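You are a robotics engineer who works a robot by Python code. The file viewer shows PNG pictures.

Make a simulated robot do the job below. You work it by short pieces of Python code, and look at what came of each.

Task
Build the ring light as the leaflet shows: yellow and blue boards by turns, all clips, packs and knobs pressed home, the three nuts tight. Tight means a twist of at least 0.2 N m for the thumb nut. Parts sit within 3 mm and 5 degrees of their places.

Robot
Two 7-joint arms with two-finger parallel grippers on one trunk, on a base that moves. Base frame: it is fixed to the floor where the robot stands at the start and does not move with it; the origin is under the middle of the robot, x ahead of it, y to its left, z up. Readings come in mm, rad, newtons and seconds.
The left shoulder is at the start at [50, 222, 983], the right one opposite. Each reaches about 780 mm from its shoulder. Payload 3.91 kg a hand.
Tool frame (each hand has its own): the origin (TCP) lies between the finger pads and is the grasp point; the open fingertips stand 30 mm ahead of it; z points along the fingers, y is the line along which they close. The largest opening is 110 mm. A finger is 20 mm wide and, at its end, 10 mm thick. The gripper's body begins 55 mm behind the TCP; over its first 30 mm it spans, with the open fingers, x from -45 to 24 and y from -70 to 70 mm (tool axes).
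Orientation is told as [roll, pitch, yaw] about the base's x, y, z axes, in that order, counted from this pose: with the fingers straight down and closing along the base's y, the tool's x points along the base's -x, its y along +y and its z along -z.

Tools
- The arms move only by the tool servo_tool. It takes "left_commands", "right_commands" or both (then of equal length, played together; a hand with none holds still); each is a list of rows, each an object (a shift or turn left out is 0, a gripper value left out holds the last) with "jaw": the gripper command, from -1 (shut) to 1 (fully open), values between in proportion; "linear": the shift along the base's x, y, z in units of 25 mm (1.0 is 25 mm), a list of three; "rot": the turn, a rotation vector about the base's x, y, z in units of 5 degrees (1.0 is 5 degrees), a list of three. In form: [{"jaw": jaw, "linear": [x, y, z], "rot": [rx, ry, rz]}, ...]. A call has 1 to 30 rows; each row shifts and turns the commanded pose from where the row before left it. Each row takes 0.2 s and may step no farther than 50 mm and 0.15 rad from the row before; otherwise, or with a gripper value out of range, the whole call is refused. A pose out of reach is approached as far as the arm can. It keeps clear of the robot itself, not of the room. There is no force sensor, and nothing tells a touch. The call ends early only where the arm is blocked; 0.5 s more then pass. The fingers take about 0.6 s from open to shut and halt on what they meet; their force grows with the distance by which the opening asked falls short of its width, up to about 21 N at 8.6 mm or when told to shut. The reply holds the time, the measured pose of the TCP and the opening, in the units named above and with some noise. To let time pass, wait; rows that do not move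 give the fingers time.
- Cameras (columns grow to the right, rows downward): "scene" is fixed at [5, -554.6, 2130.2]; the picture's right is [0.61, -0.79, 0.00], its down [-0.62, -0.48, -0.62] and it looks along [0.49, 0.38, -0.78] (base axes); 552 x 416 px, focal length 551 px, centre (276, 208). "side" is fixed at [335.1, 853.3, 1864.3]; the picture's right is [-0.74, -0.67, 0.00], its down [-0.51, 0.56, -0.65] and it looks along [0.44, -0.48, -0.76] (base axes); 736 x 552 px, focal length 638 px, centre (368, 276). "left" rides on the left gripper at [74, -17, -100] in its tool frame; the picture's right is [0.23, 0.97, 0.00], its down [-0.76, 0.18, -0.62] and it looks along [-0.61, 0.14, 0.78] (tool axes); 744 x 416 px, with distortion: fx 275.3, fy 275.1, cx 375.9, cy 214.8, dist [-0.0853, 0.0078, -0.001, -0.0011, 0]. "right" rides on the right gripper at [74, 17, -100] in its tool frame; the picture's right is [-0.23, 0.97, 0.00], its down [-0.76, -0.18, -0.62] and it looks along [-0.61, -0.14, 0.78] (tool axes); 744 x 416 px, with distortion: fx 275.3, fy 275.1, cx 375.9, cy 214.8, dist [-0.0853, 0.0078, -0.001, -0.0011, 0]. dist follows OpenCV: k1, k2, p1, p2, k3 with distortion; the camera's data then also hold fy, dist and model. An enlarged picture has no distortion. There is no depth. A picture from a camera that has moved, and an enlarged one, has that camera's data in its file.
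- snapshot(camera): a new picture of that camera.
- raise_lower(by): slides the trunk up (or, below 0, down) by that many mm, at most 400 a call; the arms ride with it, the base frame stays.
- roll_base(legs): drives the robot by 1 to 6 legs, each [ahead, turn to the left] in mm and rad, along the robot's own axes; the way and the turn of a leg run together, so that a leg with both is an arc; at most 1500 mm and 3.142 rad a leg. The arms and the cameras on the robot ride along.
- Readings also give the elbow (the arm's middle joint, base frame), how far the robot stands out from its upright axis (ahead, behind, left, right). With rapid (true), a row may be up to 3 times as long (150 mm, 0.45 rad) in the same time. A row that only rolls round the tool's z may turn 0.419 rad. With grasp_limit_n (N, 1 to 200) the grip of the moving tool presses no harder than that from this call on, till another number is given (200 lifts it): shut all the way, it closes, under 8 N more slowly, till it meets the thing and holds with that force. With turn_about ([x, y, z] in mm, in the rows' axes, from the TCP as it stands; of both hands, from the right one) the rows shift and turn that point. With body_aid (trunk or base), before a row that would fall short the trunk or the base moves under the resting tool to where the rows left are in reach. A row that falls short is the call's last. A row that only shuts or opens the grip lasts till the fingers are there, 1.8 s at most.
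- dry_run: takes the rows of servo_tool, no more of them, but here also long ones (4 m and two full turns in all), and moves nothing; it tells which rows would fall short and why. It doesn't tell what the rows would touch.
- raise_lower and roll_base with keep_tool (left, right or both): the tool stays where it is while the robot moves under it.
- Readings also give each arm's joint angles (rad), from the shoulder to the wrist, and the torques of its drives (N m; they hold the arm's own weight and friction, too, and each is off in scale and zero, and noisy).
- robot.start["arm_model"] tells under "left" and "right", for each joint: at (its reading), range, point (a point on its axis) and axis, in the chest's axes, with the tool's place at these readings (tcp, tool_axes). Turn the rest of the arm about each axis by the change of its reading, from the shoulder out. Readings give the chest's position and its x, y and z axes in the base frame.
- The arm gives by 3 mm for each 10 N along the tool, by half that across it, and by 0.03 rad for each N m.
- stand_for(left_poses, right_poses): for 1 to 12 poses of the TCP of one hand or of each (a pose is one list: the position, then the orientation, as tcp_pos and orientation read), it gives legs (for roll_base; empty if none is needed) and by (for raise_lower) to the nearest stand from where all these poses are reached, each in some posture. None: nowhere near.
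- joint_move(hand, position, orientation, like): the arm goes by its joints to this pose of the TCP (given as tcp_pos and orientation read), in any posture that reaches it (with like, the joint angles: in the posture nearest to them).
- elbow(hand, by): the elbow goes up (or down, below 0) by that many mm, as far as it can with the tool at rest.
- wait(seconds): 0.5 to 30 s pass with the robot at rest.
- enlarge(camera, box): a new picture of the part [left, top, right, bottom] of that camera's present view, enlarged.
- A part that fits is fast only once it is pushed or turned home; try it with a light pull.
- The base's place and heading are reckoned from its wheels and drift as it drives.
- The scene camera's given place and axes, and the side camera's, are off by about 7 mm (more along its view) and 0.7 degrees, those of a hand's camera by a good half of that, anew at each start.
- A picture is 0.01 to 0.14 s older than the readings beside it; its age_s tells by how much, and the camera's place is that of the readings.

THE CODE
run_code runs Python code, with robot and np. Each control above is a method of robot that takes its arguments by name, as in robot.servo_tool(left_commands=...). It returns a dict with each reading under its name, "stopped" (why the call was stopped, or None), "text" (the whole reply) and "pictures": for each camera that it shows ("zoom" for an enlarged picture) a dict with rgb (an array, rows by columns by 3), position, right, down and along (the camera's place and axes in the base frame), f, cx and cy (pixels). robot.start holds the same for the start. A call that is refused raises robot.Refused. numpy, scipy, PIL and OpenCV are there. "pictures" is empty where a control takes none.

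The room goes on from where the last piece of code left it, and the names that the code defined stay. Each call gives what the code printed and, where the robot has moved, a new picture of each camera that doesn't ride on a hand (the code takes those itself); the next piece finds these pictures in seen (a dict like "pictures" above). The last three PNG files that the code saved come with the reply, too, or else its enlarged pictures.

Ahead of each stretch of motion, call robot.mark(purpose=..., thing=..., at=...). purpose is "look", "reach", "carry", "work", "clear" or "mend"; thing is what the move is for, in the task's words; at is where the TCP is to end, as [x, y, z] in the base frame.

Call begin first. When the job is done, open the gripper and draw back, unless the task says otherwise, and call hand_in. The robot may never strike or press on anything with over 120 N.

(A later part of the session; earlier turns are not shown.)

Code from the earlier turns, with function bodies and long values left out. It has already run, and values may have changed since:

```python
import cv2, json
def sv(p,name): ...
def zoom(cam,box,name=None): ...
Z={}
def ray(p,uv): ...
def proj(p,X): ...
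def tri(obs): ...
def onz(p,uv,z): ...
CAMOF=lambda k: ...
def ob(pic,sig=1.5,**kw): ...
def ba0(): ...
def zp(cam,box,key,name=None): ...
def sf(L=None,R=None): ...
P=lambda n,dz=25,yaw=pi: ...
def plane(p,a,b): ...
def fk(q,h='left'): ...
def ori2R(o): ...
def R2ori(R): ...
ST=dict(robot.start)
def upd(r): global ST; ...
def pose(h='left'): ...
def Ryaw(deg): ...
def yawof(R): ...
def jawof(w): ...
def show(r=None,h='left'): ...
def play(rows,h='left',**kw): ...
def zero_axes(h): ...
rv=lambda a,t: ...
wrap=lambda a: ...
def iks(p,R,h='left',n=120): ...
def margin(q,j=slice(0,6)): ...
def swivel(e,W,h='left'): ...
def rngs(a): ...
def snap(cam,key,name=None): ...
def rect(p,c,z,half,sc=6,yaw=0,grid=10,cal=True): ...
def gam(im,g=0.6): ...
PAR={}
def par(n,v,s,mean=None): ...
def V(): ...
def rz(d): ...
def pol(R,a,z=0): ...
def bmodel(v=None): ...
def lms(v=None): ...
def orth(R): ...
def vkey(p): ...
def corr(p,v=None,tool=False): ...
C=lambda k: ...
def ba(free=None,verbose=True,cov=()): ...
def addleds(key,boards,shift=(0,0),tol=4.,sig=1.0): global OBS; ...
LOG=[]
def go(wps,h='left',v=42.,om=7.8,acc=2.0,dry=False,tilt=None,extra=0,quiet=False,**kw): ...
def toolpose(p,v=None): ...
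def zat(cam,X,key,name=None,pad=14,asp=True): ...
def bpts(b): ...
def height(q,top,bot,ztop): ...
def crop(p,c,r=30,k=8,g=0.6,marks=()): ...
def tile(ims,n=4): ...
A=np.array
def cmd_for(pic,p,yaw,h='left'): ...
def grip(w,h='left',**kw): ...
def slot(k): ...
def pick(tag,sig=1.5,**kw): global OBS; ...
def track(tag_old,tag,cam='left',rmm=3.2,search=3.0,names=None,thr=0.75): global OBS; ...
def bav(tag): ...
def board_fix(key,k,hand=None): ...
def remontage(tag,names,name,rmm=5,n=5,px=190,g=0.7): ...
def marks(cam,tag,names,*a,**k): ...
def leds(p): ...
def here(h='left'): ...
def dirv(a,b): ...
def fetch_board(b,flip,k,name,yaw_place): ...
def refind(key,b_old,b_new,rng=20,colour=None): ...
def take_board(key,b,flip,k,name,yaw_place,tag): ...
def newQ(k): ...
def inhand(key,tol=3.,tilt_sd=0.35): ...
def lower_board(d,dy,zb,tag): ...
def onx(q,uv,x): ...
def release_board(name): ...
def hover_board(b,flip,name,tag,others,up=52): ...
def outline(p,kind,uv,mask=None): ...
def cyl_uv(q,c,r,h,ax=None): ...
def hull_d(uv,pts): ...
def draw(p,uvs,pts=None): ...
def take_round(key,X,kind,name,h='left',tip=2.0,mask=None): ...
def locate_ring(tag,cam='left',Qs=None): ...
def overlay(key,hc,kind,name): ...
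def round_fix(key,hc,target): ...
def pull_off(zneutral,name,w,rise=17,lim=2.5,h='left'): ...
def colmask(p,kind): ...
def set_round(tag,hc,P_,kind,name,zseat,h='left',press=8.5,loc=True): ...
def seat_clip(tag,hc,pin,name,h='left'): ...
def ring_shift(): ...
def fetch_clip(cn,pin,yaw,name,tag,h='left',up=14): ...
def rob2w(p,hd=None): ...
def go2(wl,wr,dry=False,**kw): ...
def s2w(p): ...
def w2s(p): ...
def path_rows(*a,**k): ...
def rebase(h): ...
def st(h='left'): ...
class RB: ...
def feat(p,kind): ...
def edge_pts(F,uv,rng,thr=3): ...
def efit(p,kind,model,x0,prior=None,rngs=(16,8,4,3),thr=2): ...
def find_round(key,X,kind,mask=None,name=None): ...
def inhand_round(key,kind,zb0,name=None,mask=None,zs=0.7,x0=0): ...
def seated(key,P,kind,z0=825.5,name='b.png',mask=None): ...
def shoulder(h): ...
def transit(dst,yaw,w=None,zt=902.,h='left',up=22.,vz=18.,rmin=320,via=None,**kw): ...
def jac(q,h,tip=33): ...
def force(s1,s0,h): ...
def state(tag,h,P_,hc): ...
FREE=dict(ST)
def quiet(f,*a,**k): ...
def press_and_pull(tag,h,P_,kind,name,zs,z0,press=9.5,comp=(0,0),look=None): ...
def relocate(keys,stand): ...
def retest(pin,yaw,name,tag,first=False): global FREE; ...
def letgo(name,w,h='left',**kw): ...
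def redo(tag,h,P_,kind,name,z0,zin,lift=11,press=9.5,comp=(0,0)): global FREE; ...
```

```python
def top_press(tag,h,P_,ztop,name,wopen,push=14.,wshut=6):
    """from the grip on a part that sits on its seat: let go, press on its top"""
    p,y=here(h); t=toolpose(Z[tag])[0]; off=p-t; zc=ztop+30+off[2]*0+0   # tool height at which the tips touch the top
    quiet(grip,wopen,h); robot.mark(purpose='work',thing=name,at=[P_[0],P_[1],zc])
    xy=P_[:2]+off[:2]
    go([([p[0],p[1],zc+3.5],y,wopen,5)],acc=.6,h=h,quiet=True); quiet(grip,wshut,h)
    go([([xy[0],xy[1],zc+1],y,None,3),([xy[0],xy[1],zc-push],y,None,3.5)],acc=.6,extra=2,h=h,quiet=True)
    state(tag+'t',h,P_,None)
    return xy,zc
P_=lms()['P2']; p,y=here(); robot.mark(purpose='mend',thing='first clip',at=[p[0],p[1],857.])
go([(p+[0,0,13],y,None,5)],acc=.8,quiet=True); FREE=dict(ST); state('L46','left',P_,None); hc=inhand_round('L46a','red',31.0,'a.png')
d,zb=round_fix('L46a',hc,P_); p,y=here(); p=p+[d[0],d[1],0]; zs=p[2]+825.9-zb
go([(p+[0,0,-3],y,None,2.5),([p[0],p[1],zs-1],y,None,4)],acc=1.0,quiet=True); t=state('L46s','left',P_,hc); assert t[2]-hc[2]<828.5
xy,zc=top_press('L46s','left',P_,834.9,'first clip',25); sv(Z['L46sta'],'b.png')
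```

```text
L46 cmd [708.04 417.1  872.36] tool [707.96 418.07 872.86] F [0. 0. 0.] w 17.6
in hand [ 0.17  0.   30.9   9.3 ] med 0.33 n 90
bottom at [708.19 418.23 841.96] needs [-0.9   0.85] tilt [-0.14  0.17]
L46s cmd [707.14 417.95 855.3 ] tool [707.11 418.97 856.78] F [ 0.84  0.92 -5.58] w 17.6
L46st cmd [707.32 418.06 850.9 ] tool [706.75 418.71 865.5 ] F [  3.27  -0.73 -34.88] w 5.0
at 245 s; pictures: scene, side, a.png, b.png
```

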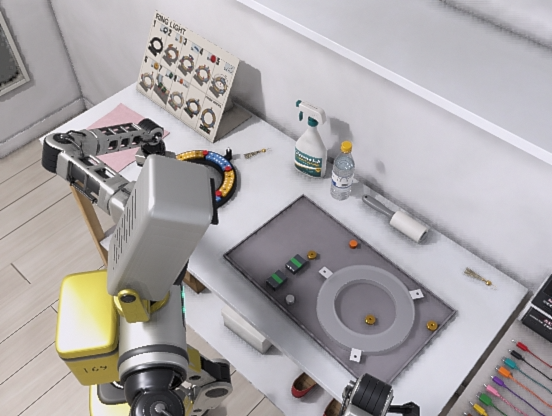

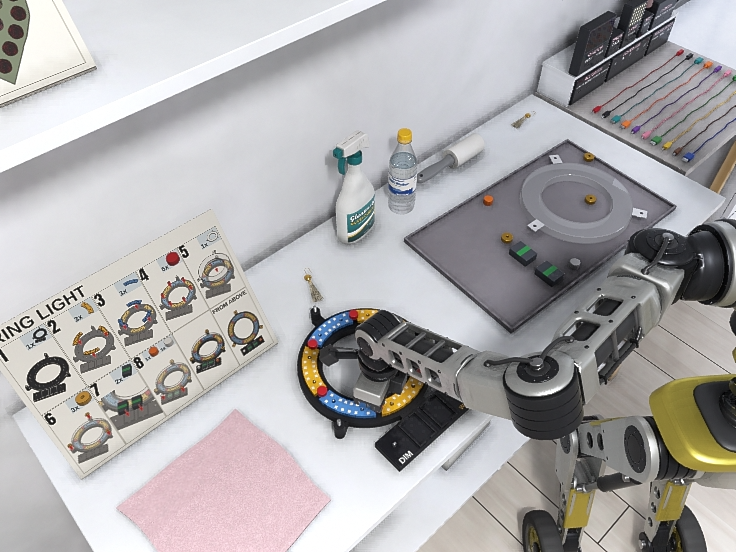

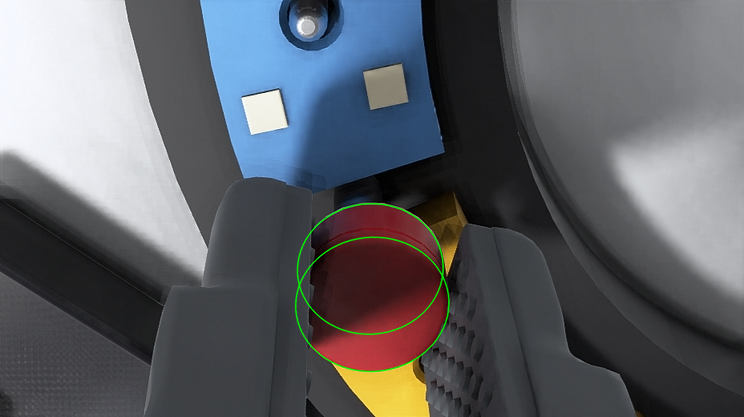

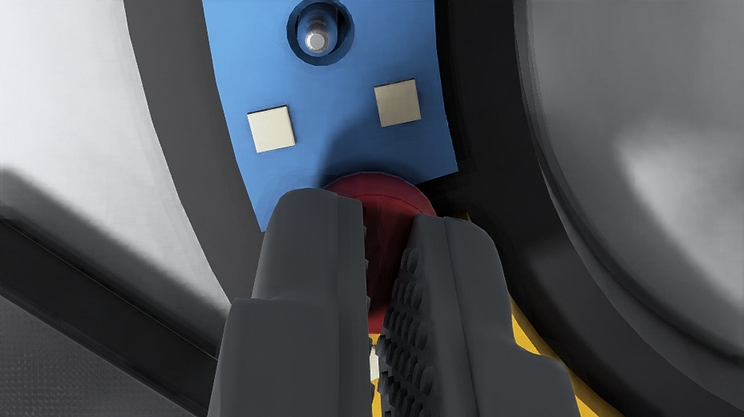

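```python
def regrip_pull(tag,h,P_,kind,name,xy,zc,zg,wopen,z0):
    p,y=here(h); robot.mark(purpose='work',thing=name,at=[P_[0],P_[1],zg])
    go([([xy[0],xy[1],zc+3],y,None,5)],acc=.6,h=h,quiet=True); quiet(grip,wopen,h)
    go([([xy[0],xy[1],zg],y,None,5)],acc=.8,h=h,quiet=True); quiet(grip,0,h); t1=state(tag+'g',h,P_,None)
    go([([xy[0],xy[1],zg+3.2],y,None,2)],acc=.6,extra=1,h=h,quiet=True); t2=state(tag+'u',h,P_,None)
    if kind: seated(tag+'ua',P_,kind,z0=z0+.5)
    print(name,'rose by %.2f'%(t2[2]-t1[2])); return t2[2]-t1[2]
regrip_pull('L47','left',P_,'red','first clip',xy,zc,858.6,26,826)
```

```text
L47g cmd [707.32 418.06 858.6 ] tool [707.33 419.07 859.12] F [-0.63 -0.37  0.01] w 17.8
L47u cmd [707.32 418.06 861.8 ] tool [706.88 419.22 862.79] F [0.46 0.37 0.28] w 17.8
seated bottom z [829.91] med 0.95
first clip rose by 3.67
at 249 s; pictures: scene, side, b.png
```

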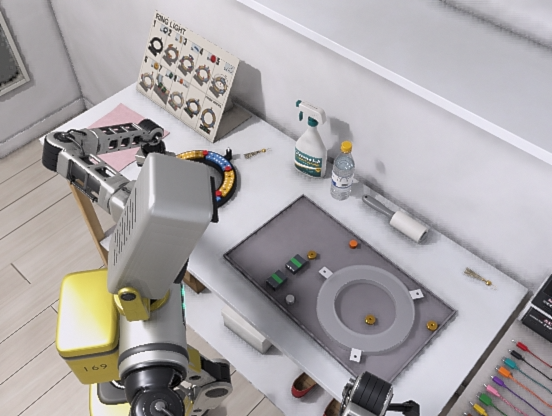

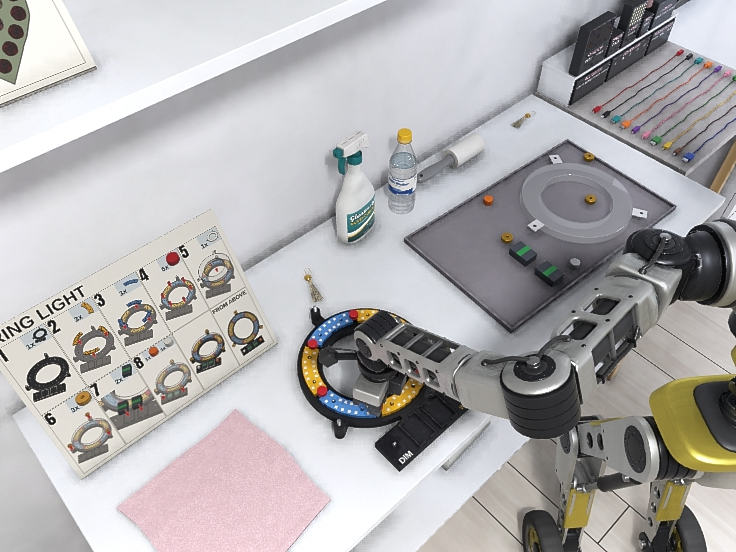

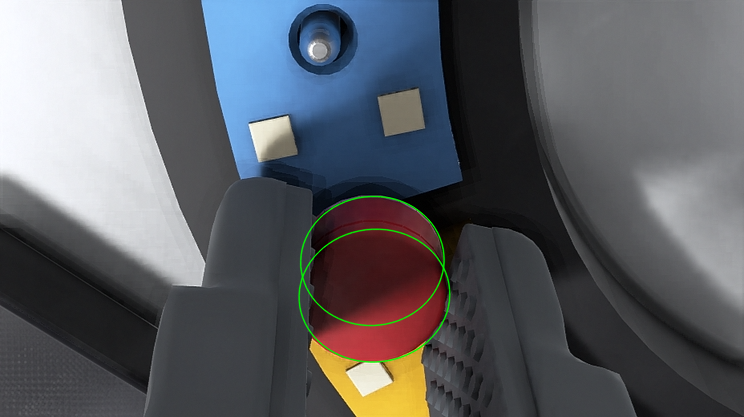

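```python
def redo(tag,h,P_,kind,name,z0,zin,lift=24,press=8.,comp=(0,0)):
    global FREE
    p,y=here(h); robot.mark(purpose='mend',thing=name,at=[p[0],p[1],p[2]-3])
    go([(p+[0,0,lift],y,None,7)],acc=.8,h=h,quiet=True); FREE=dict(ST); state(tag,h,P_,None); hc=inhand_round(tag+'a',kind,zin)
    d,zb=round_fix(tag+'a',hc,P_); p,y=here(h); p=p+[d[0],d[1],0]; zs=p[2]+z0-zb
    go([([p[0],p[1],zs+10],y,None,7),([p[0],p[1],zs],y,None,3)],acc=1.0,h=h,quiet=True); t=state(tag+'s',h,P_,hc); assert t[2]-hc[2]<z0+2.6
    return press_and_pull(tag,h,P_,kind,name,zs,z0,press=press,comp=comp)
redo('L48','left',lms()['P2'],'red','first clip',825.9,33.0)
```

```text
L48 cmd [707.32 418.06 885.8 ] tool [707.08 419.92 886.18] F [0. 0. 0.] w 17.8
in hand [ 0.01 -0.06 33.25  9.27] med 0.46 n 96
bottom at [707.05 420.   852.93] needs [ 0.24 -0.92] tilt [-0.05 -0.04]
L48s cmd [707.56 417.14 858.77] tool [707.69 418.75 860.15] F [ 1.18  0.54 -3.41] w 17.7
L48p cmd [707.23 416.99 850.77] tool [707.18 418.98 858.15] F [  0.71  -1.34 -15.62] w 17.8
seated bottom z [825.79] med 0.48
L48u cmd [707.23 416.99 860.75] tool [706.88 418.57 861.9 ] F [ 0.05 -0.27 -0.06] w 17.7
seated bottom z [830.53] med 0.48
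rose by 3.74
at 255 s; pictures: scene, side, b.png
```

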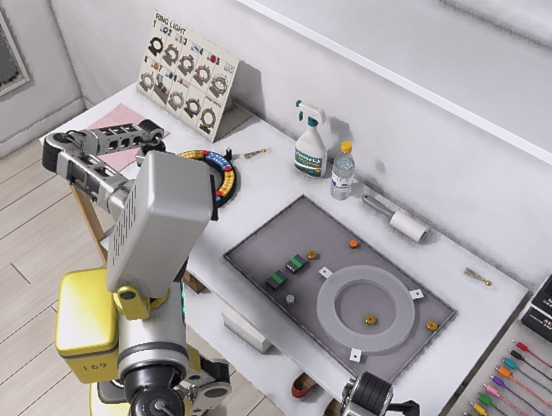

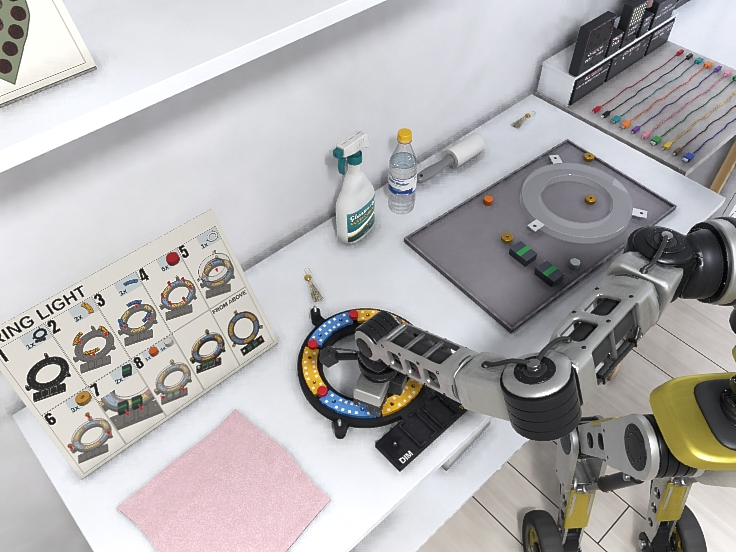

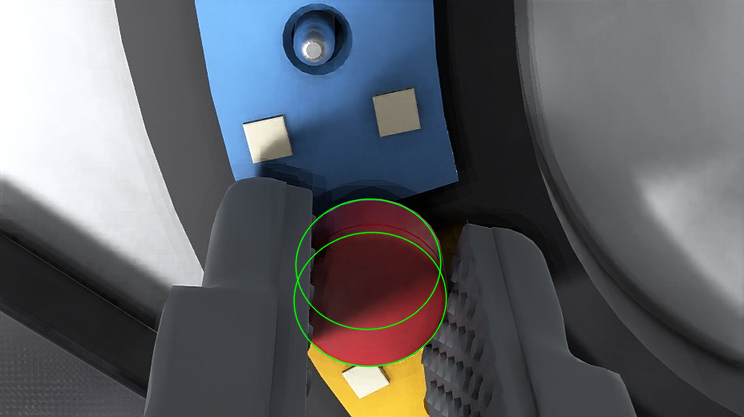

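```python
ZOFF={'right':0.3,'left':0.4}
def press_and_pull(tag,h,P_,kind,name,zs,z0,press=9.5,comp=(0,0),look=None,pull=1.3):
    look=look or (lambda t:(state(t,h,P_,None),seated(t+'a',P_,kind,z0=z0)))
    F=force(ST,FREE,h); p,y=here(h); p[:2]-=np.clip(F[:2]/3.5,-1.2,1.2)*(np.linalg.norm(F[:2])>1.2)
    robot.mark(purpose='work',thing=name,at=[p[0],p[1],zs])
    go([([p[0]+comp[0],p[1]+comp[1],zs-press],y,None,2.5)],acc=.6,extra=2,h=h,quiet=True); t1,z1=look(tag+'p')
    zn=t1[2]-ZOFF[h]
    go([([p[0],p[1],zn-1.5],y,None,3),([p[0],p[1],zn+pull],y,None,1)],acc=.6,extra=1,h=h,quiet=True); t2,z2=look(tag+'u')
    print('rose by %.2f'%(t2[2]-t1[2])); return t2[2]-t1[2]
redo('L49','left',lms()['P2'],'red','first clip',825.9,32.3,lift=12,press=7.5)
```

```text
L49 cmd [707.23 416.99 872.75] tool [706.97 419.15 873.69] F [0. 0. 0.] w 17.7
in hand [ 0.01 -0.02 32.36  9.28] med 0.48 n 93
bottom at [706.98 419.15 841.33] needs [ 0.31 -0.08] tilt [ 0.03 -0.02]
L49s cmd [707.54 416.91 857.32] tool [707.39 419.09 858.34] F [ 1.91  0.37 -3.27] w 17.8
L49p cmd [706.99 416.8  849.82] tool [707.42 419.07 857.22] F [  3.23  -0.22 -20.65] w 17.7
seated bottom z [825.94] med 0.47
L49u cmd [706.99 416.8  858.12] tool [707.52 419.11 857.22] F [1.27 0.13 0.84] w 17.6
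seated bottom z [826.] med 0.48
rose by 0.01
at 260 s; pictures: scene, side, b.png
```

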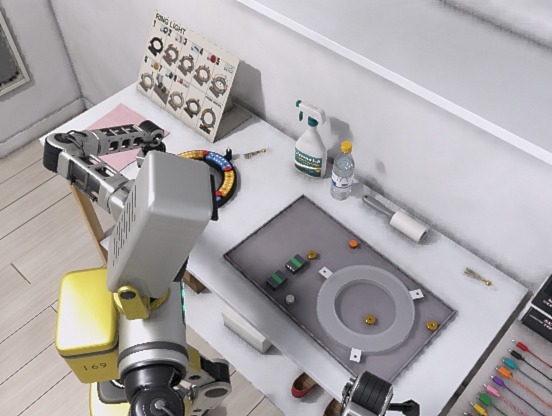

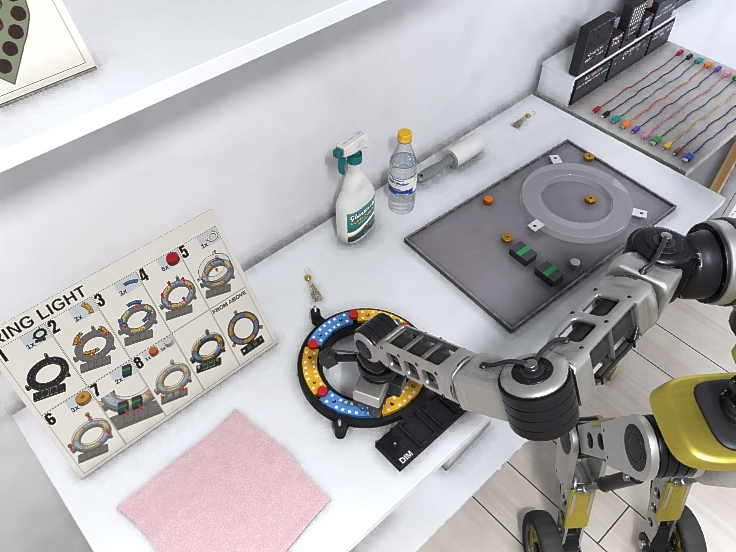

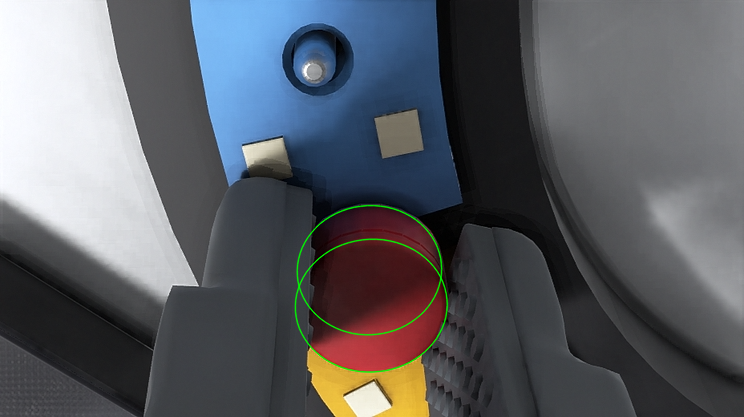

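```python
p,y=here(); go([(p+[0,0,0.5],y,None,1)],acc=.4,extra=1,quiet=True); state('L50','left',P_,None); st()
print([ (round(s['time_s']),A(s['left_joint torques'])) for h,p_,y_,s in LOG if h=='left' and abs(p_[0]-707.5)<2 and p_[2]>870 and s['time_s']>220])
fr=[s for h,p_,y_,s in LOG if h=='left' and abs(p_[0]-707.5)<2 and p_[2]>870 and s['time_s']>220]
print([force(ST,s,'left')[2].round(1) for s in fr],[force(LOG[-2][3],s,'left')[2].round(1) for s in fr])
```

```text
L50 cmd [706.99 416.8  858.62] tool [707.43 419.1  857.28] F [-0.62 -0.62  4.33] w 17.6
t260 cmd [706.99 416.8  858.62] 200.00 err [ 0.01  1.01 -1.92] tilt [0.11 0.29] dyaw -0.09 w 17.6 
   q [ 1.49  2.38 -1.97  1.72 -1.58  1.11  0.45] tq [-5.58  0.79  6.21  0.61  0.18  0.29  0.03] elb [449.3, 424.1, 1176.4]
[(230, array([-5.06,  0.98,  5.21, -0.29,  0.05,  0.07,  0.02])), (234, array([-5.3 ,  1.21,  4.98,  0.05,  0.03,  0.08,  0.07])), (239, array([-5.66,  1.15,  5.25,  0.26,  0.08,  0.08, -0.01])), (250, array([-5.57,  1.56,  4.98,  0.47,  0.07,  0.05, -0.04])), (256, array([-5.79,  1.22,  5.19, -0.15,  0.1 ,  0.13,  0.01]))]
[np.float64(4.9), np.float64(5.5), np.float64(4.4), np.float64(5.4), np.float64(4.3)] [np.float64(1.4), np.float64(2.0), np.float64(1.0), np.float64(1.9), np.float64(0.8)]
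at 261 s; pictures: scene, side, 910_zoom.png, 911_zoom.png, 912_zoom.png
```

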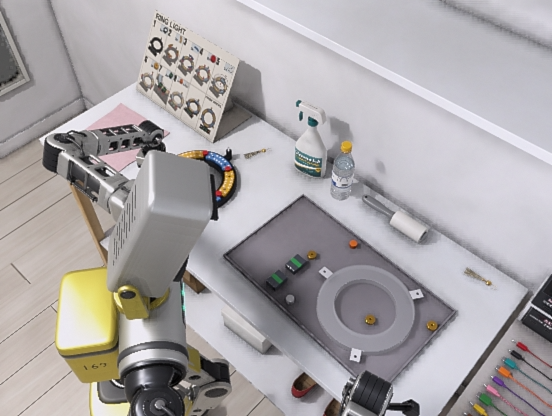

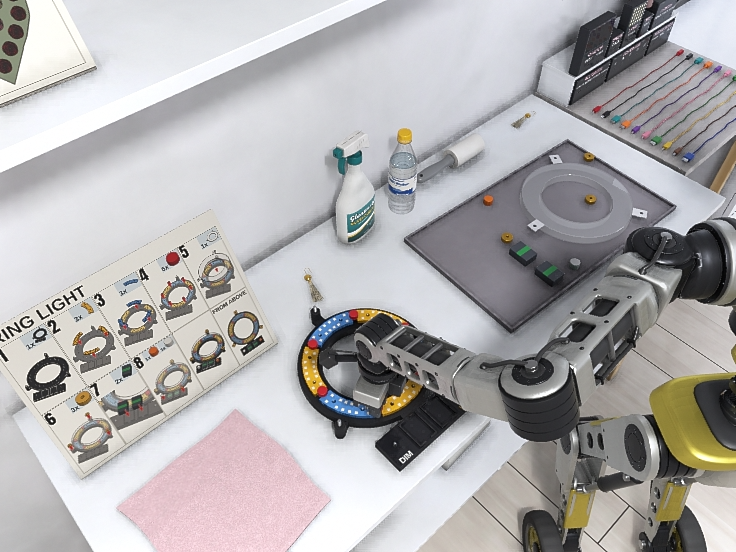

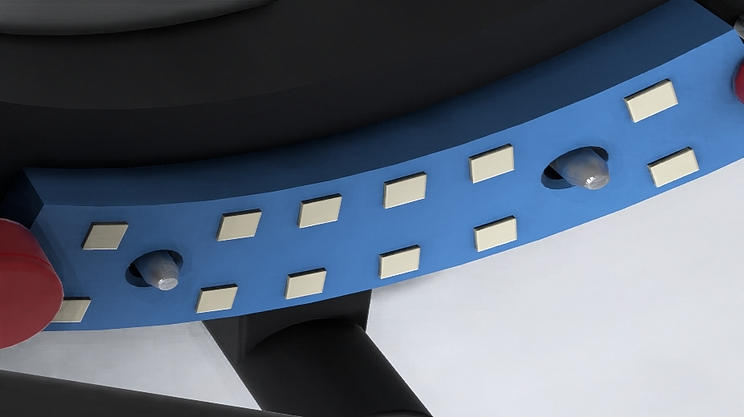

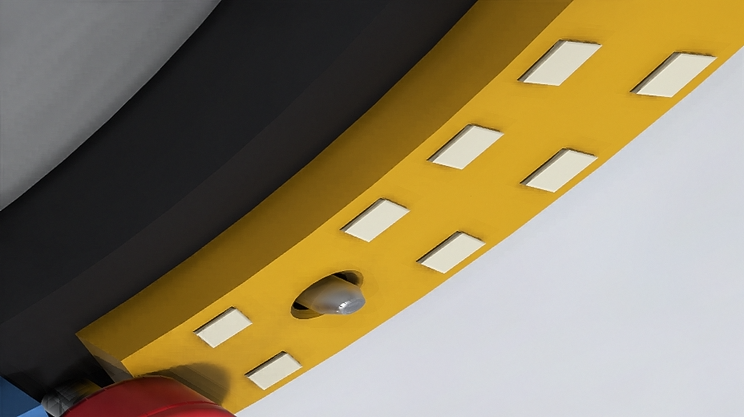

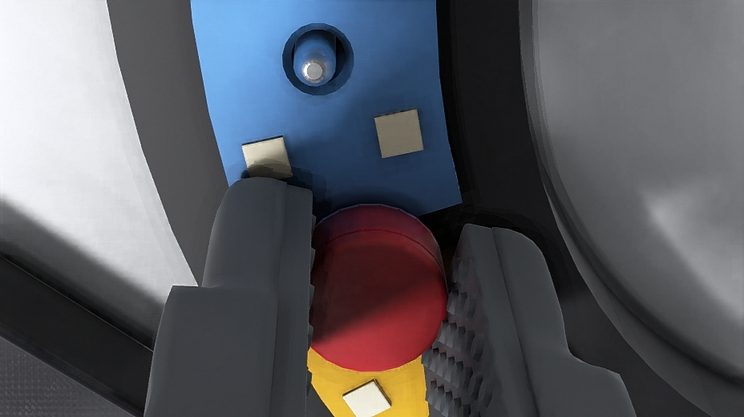

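```python
letgo('first clip',26); state('L50r','left',None,None); seated('L50ra',P_,'red',z0=826,name=None)
T=A([PAR[n]['v'] for n in('t1','t2','t3')]); D=T.mean(0); print(D,np.linalg.norm(T-D,axis=1),np.degrees(np.arctan2(T[:,1]-D[1],T[:,0]-D[0])))
im=rect(Z['side_dif'],D,D[2],170,sc=3,grid=0).copy()
for R_ in(80,90,120,130): cv2.circle(im,(510,510),R_*3,(0,255,0),1)
sv(im,'a.png'); sv(Z['L50ra'],'b.png')
im=rect(Z['R14'],D,D[2],170,sc=3,grid=0).copy()
for R_ in(80,90,120,130): cv2.circle(im,(510,510),R_*3,(0,255,0),1)
sv(im,'c.png')
```

```text
L50r cmd [706.99 416.8  858.62] tool [706.55 418.28 858.24] F [ 0.49  0.01 -0.79] w 25.6
seated bottom z [825.76] med 0.49
[ 720.37 -312.62  826.88] [148.11 148.03 148.09] [  80.72  -39.27 -159.24]
at 261 s; pictures: scene, side, a.png, b.png, c.png
```

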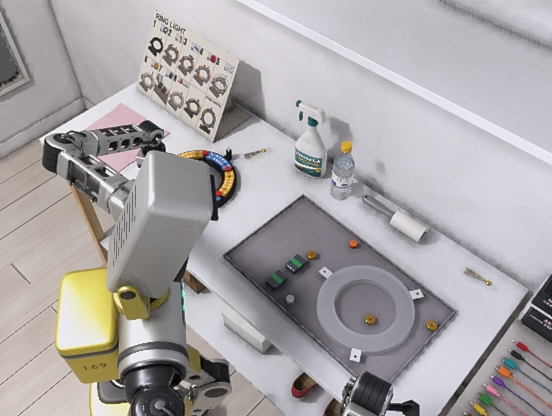

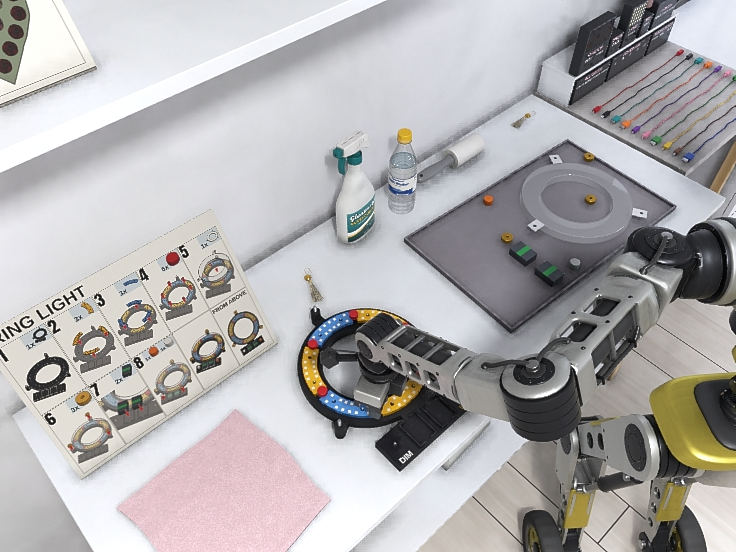

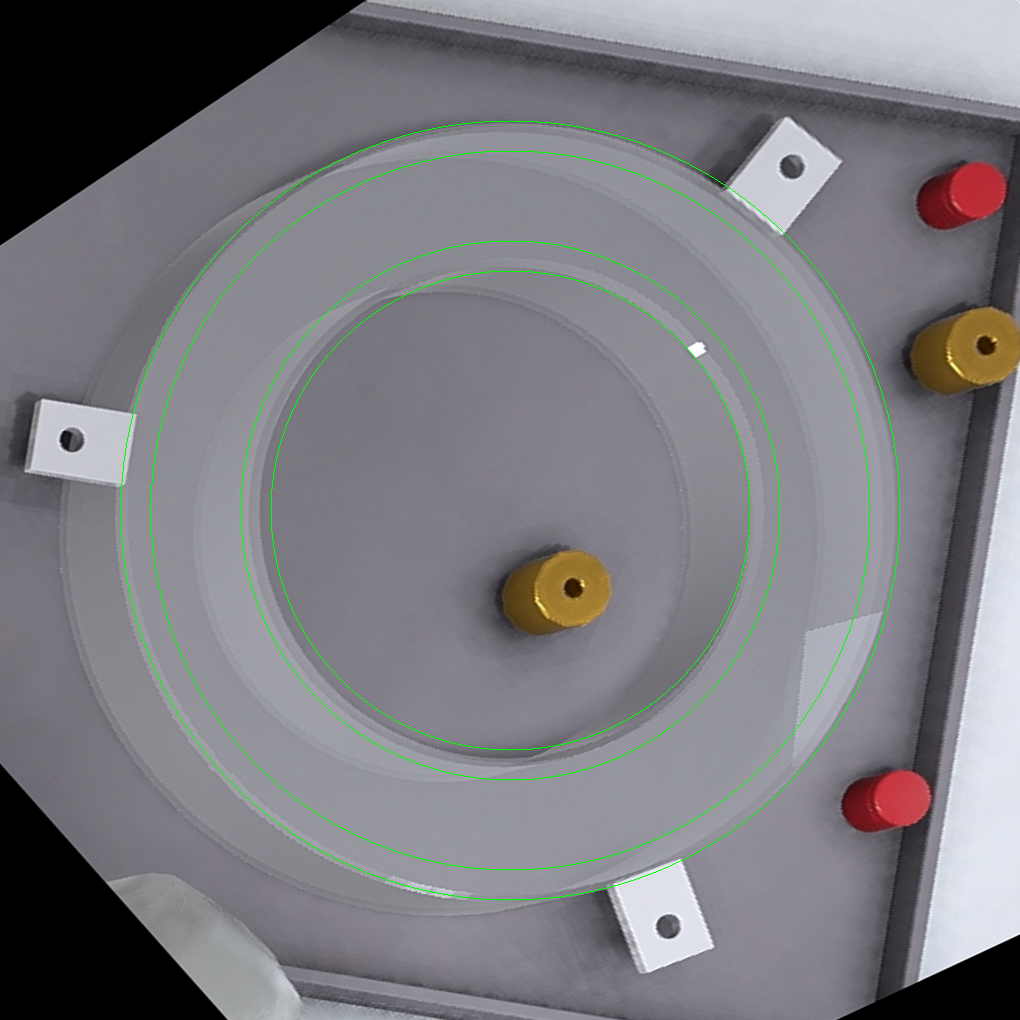

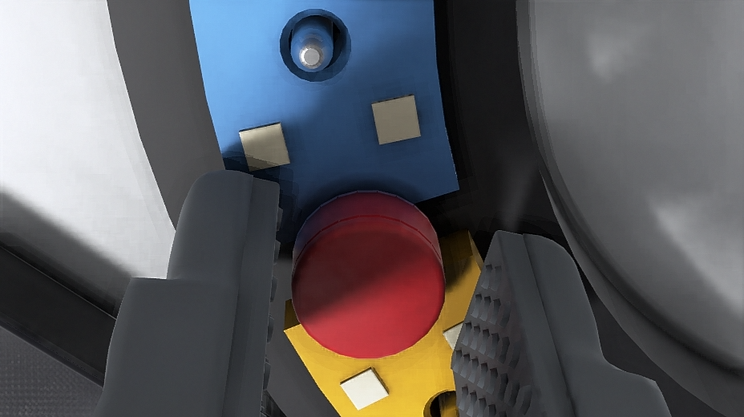

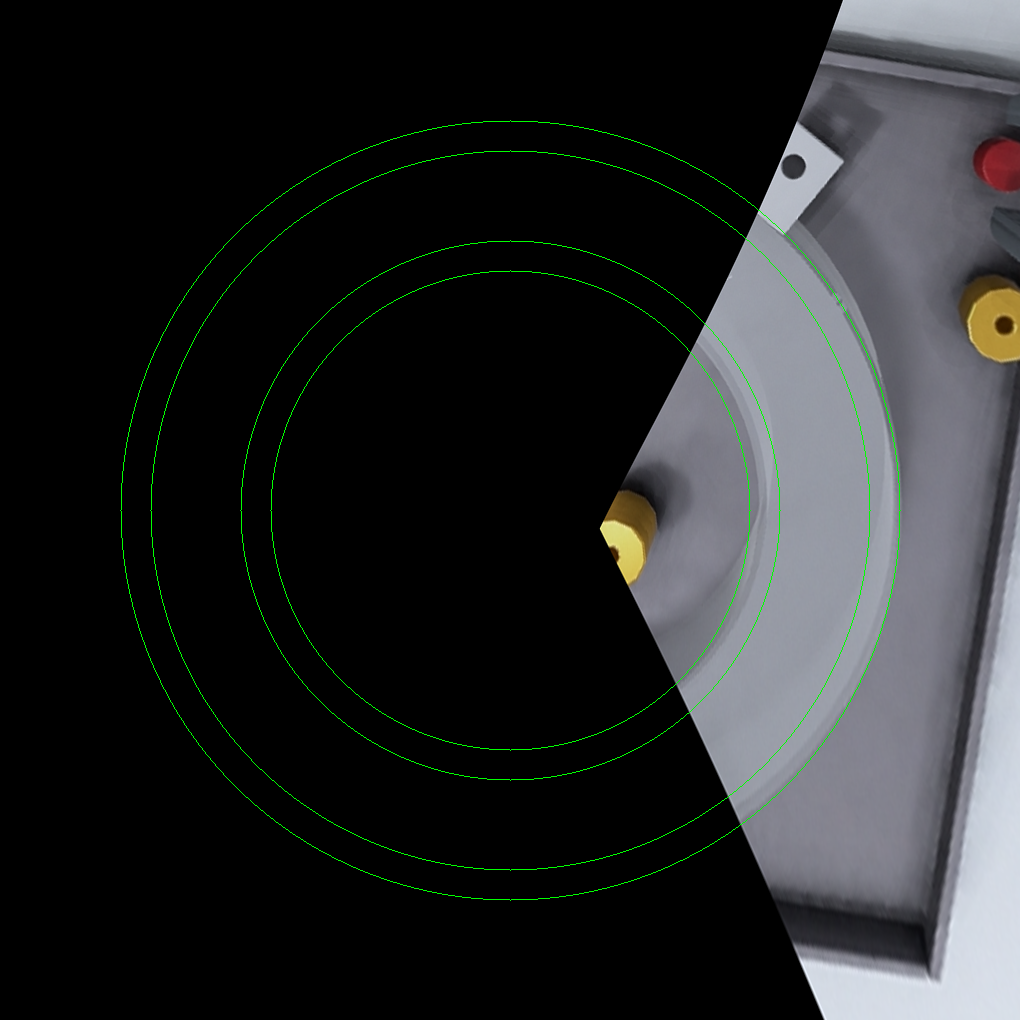

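```python
sv(gam(Z['R5bay1']['rgb'],.7),'a.png'); sv(gam(Z['R5bay2']['rgb'],.7),'b.png'); sv(gam(Z['L13b']['rgb'],.6),'c.png')
```

```text
at 261 s; pictures: a.png, b.png, c.png
```

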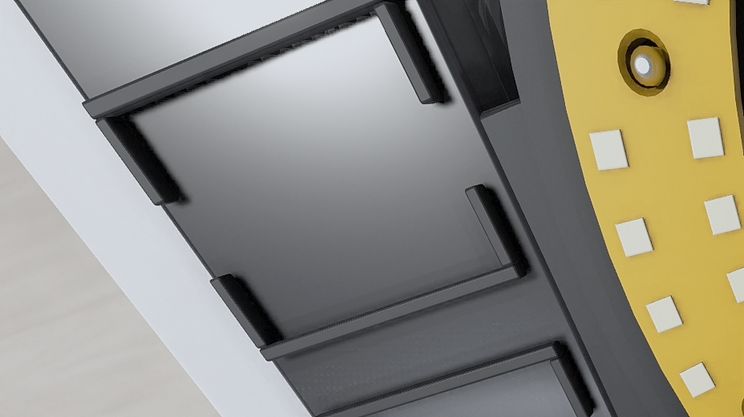

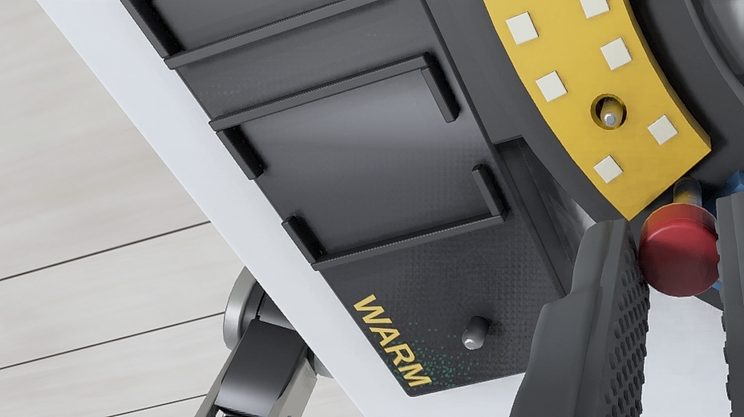

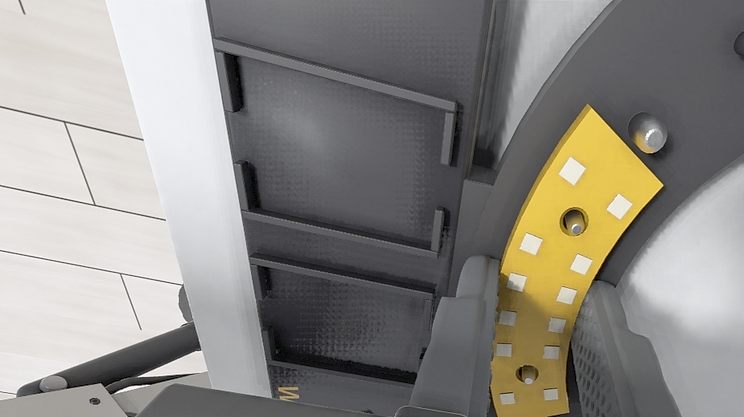

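```python
ob('L13b',1.5,P2=(654,137),p5=(577,228),p6=(529,378)); bav('L13b')
for n,a,b in [('A',('R5bay1',(81,103)),(213,39)),('C',('R5bay1',(517,277)),(437,253)),('D',('R5bay1',(267,361)),(243,218)),('E',('R5bay2',(208,122)),(251,258))]:
    X,e=tri([(C(a[0]),a[1]),(C('L13b'),b)]); r_=PAR['ring']['v']; print(n,X,e[0].round(2),rz(-r_[2])@(X-[r_[0],r_[1],0]))
print(height(C('R5bay2'),(474,341),(480,324),827))
ctr=A([*PAR['ring']['v'][:2],0])+rz(PAR['ring']['v'][2])@[-162,0,0]
ims=[gam(rect(Z[k],ctr,819,(40,60),sc=8,yaw=PAR['ring']['v'][2],grid=5),.7) for k in('R5bay1','R5bay2')]
sv(ims[0],'a.png'); sv(ims[1],'b.png'); sv(gam(rect(Z['L13b'],ctr,819,(40,60),sc=8,yaw=PAR['ring']['v'][2],grid=5),.6),'c.png')
```

```text
view corr [0.19 1.18 0.21] [ 0.04 -0.01  0.01]
A [605.18 424.41 822.76] 0.24 [-194.02   47.57  822.76]
C [654.57 377.87 819.59] 0.35 [-139.98    6.51  819.59]
D [600.78 383.24 822.55] 0.17 [-194.04    6.17  822.55]
E [600.25 371.37 823.25] 0.09 [-193.31   -5.69  823.25]
(array([625.15, 296.82, 827.  ]), np.float64(-8.0), np.float64(0.9204876698409171))
at 261 s; pictures: a.png, b.png, c.png
```

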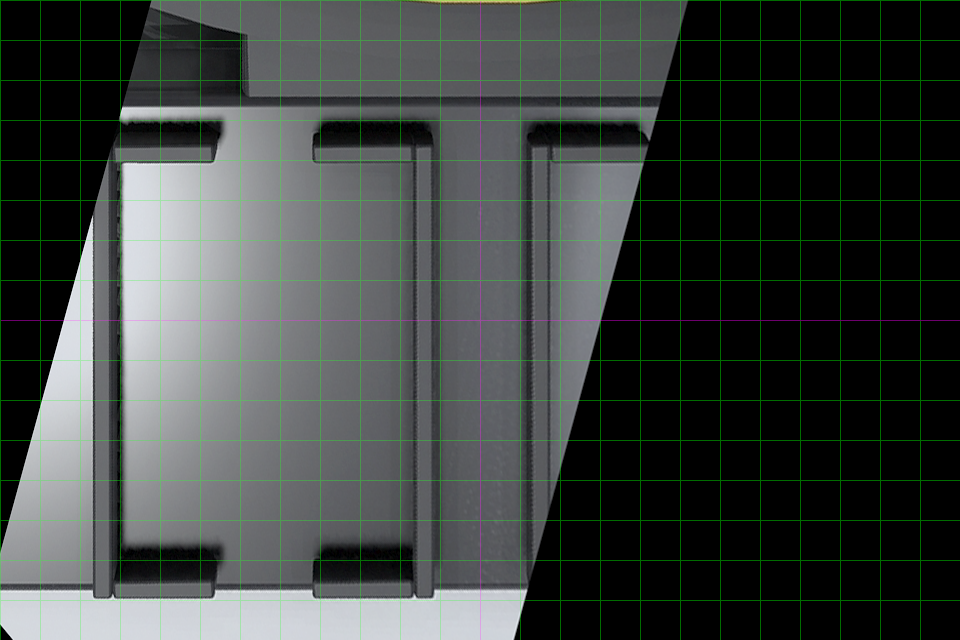

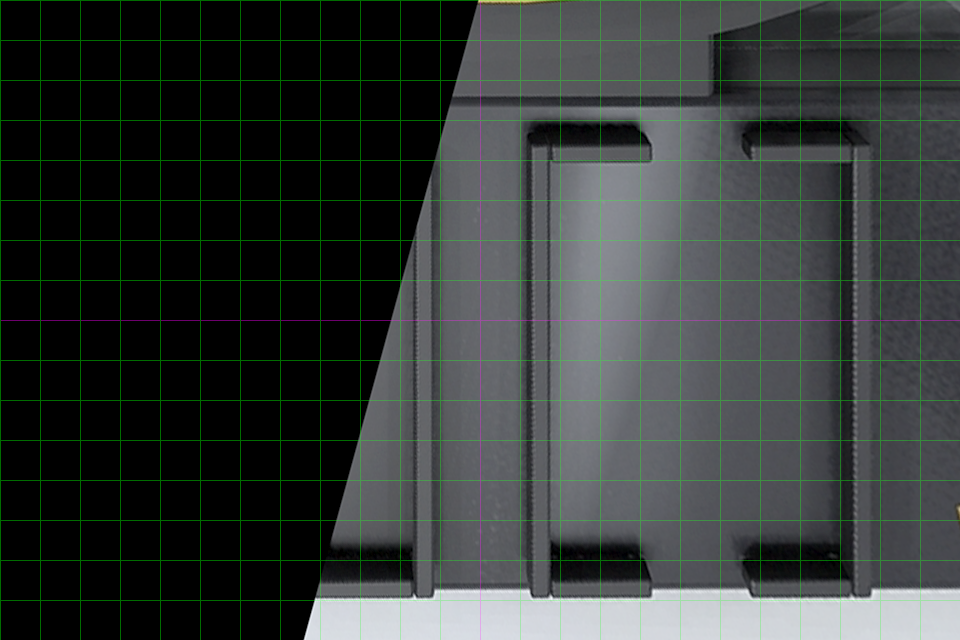

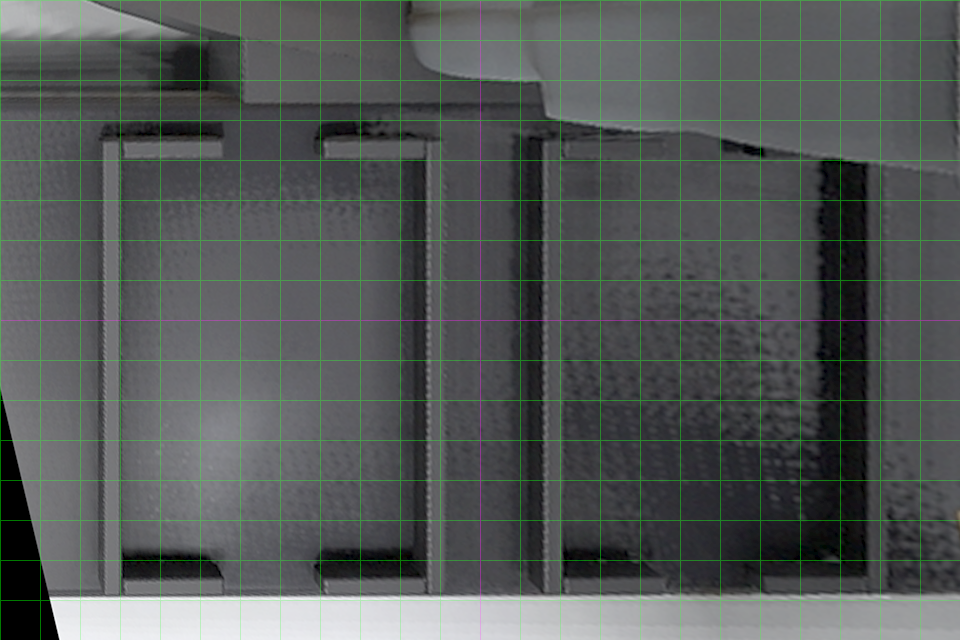

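```python
AL=145.7; G=D+pol(106.5,AL); robot.mark(purpose='reach',thing='diffuser',at=[G[0],G[1],842.5])
transit([G[0],G[1],866],AL+90,w=60,up=40,zt=908)
snap('left','L51','b.png'); zp('left',[290,55,490,255],'L51a','c.png'); marks('left','L51',['t1','t2','t3','n2','n3','wh'],rmm=12,n=3,px=240,g=.9);
```

```text
t267 cmd [ 632.39 -252.6   866.  ] 235.70 err [-1.43  0.17  0.3 ] tilt [ 0.11 -0.11] dyaw -0.21 w 59.7 
   q [ 1.35  0.46 -1.64  1.6  -1.77  1.41  2.9 ] tq [13.27 -0.19  5.36  1.52 -0.02 -0.01  0.  ] elb [711.8, 18.6, 1105.5]
L51 ['t2', 'n2']
at 267 s; pictures: scene, side, b.png, c.png, a.png
```

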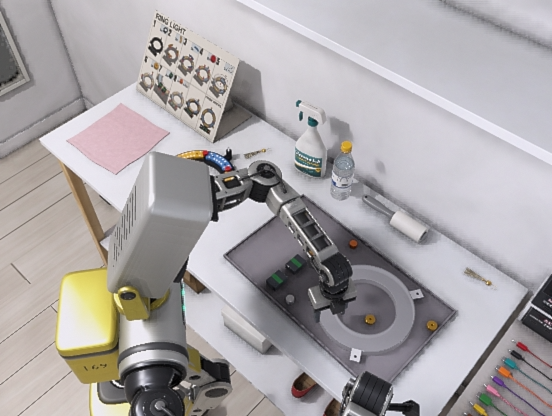

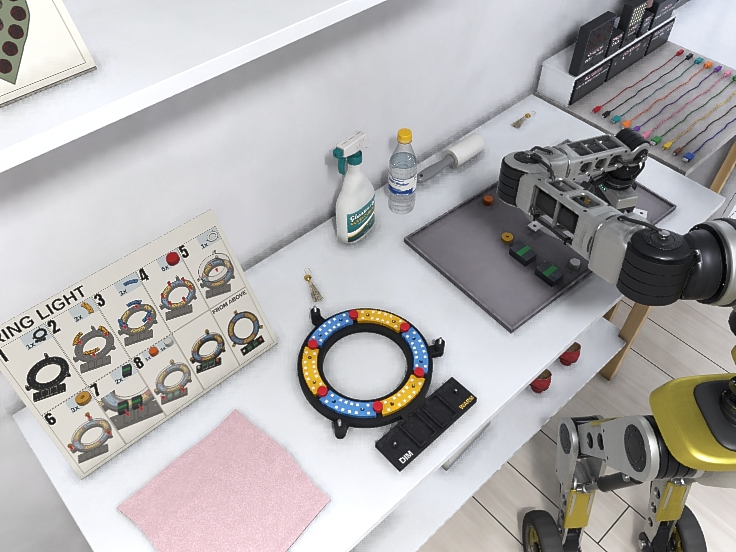

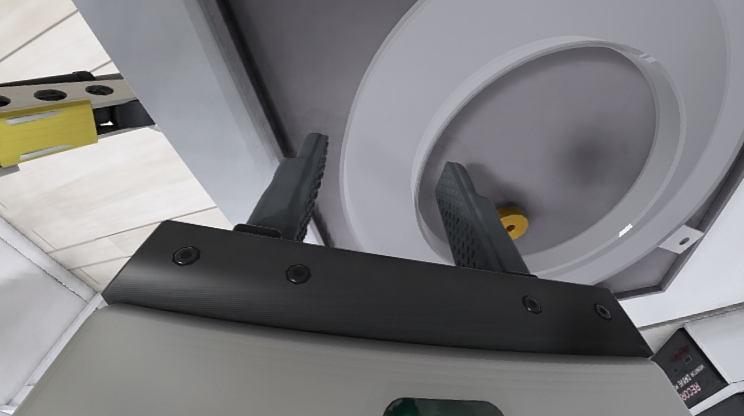

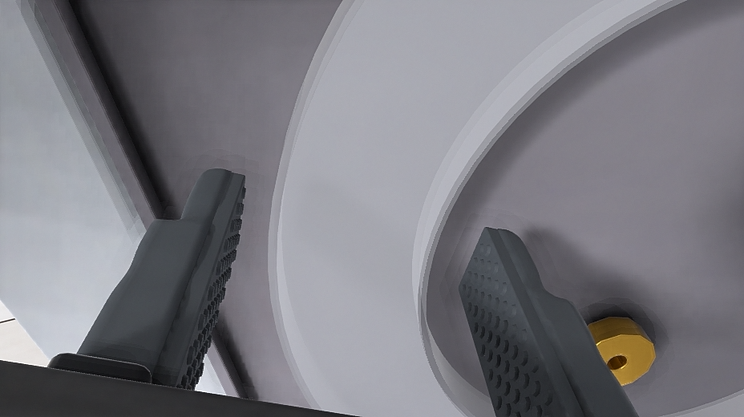

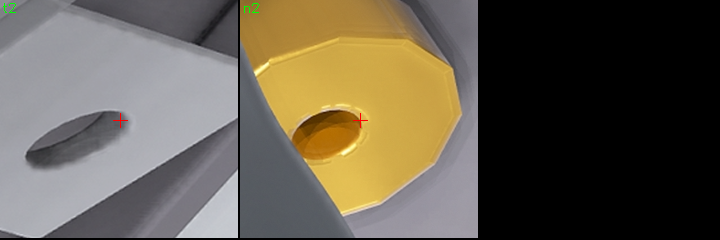

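```python
pick('L51',2,t2=(78,139),n2=(325,135))
ba(free=lambda n:n=='stand4' or (n.startswith('view') and n in {vkey(Z[k]) for k in Z if Z[k].get('stand')==4 and Z[k]['cam']=='left'}),verbose=False,cov=['stand4',vkey(Z['L51'])])
t,R=toolpose(Z['L51']); print(t,yawof(R))
im=rect(Z['L51a'],t,827,(60,70),sc=7,yaw=yawof(R)-90,grid=5).copy()
cc=rz(-(yawof(R)-90))@(D-t)
for R_ in(83,130): cv2.circle(im,(int((70-cc[1])*7),int((60-cc[0])*7)),R_*7,(255,0,0),1)
sv(im,'a.png'); print(cc)
```

```text
stand4 [-1.37  2.33  0.01] +- [0.19 0.23 0.02]
view_left_658.7_-183.5_967.0 [ 3.48 -0.25  0.06  0.04 -0.06  0.23] +- [0.46 0.5  0.52 0.1  0.09 0.09]
[ 633.07 -252.26  867.21] -124.4991328708591
[-106.13    0.3   -40.33]
at 267 s; pictures: a.png
```

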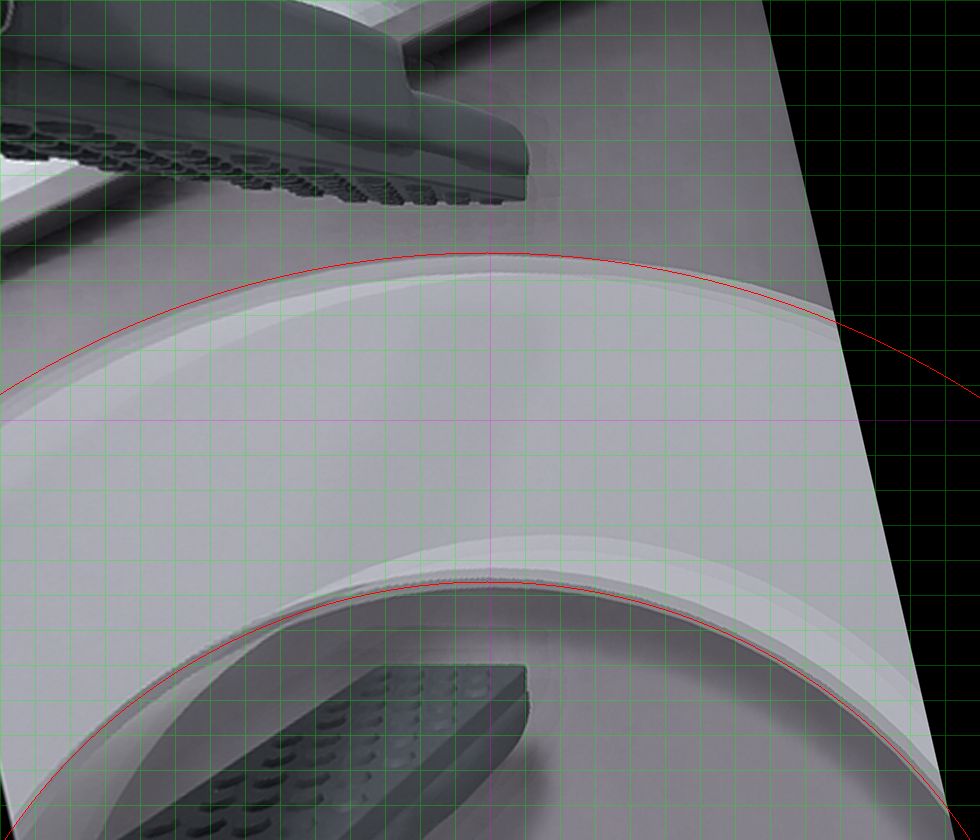

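```python
p,y=here(); p[2]+=842.6-t[2]+0.3
go([(p+[0,0,10],y,None,7),(p,y,None,7)],acc=1,dry=True)
go([(p+[0,0,10],y,None,7),(p,y,None,7)],acc=1); grip(0)
snap('left','L52'); zp('left',[654,225,744,305],'L52t','a.png'); zp('left',[290,55,490,255],'L52a','b.png'); zp('left',[420,0,744,290],'L52b')
zp('scene',[300,245,440,375],'scene_d52','c.png')
```

```text
5 every row is in reach
t268 cmd [ 632.39 -252.6   841.69] 235.70 err [ 0.07  0.47 -0.09] tilt [0.23 0.  ] dyaw -0.21 w 59.7 
   q [ 1.33  0.45 -1.68  1.57 -1.79  1.36  2.89] tq [13.54 -0.63  5.13  1.18  0.1  -0.03  0.08] elb [710.6, 18.4, 1096.7]
t269 cmd [ 632.39 -252.6   841.69] 235.70 err [-0.03  0.47  0.01] tilt [0.23 0.  ] dyaw -0.21 w 47.4 
   q [ 1.33  0.45 -1.68  1.57 -1.79  1.36  2.89] tq [13.14 -0.21  5.05  1.27 -0.01  0.04  0.03] elb [710.6, 18.4, 1096.7]
at 269 s; pictures: scene, side, a.png, b.png, c.png
```

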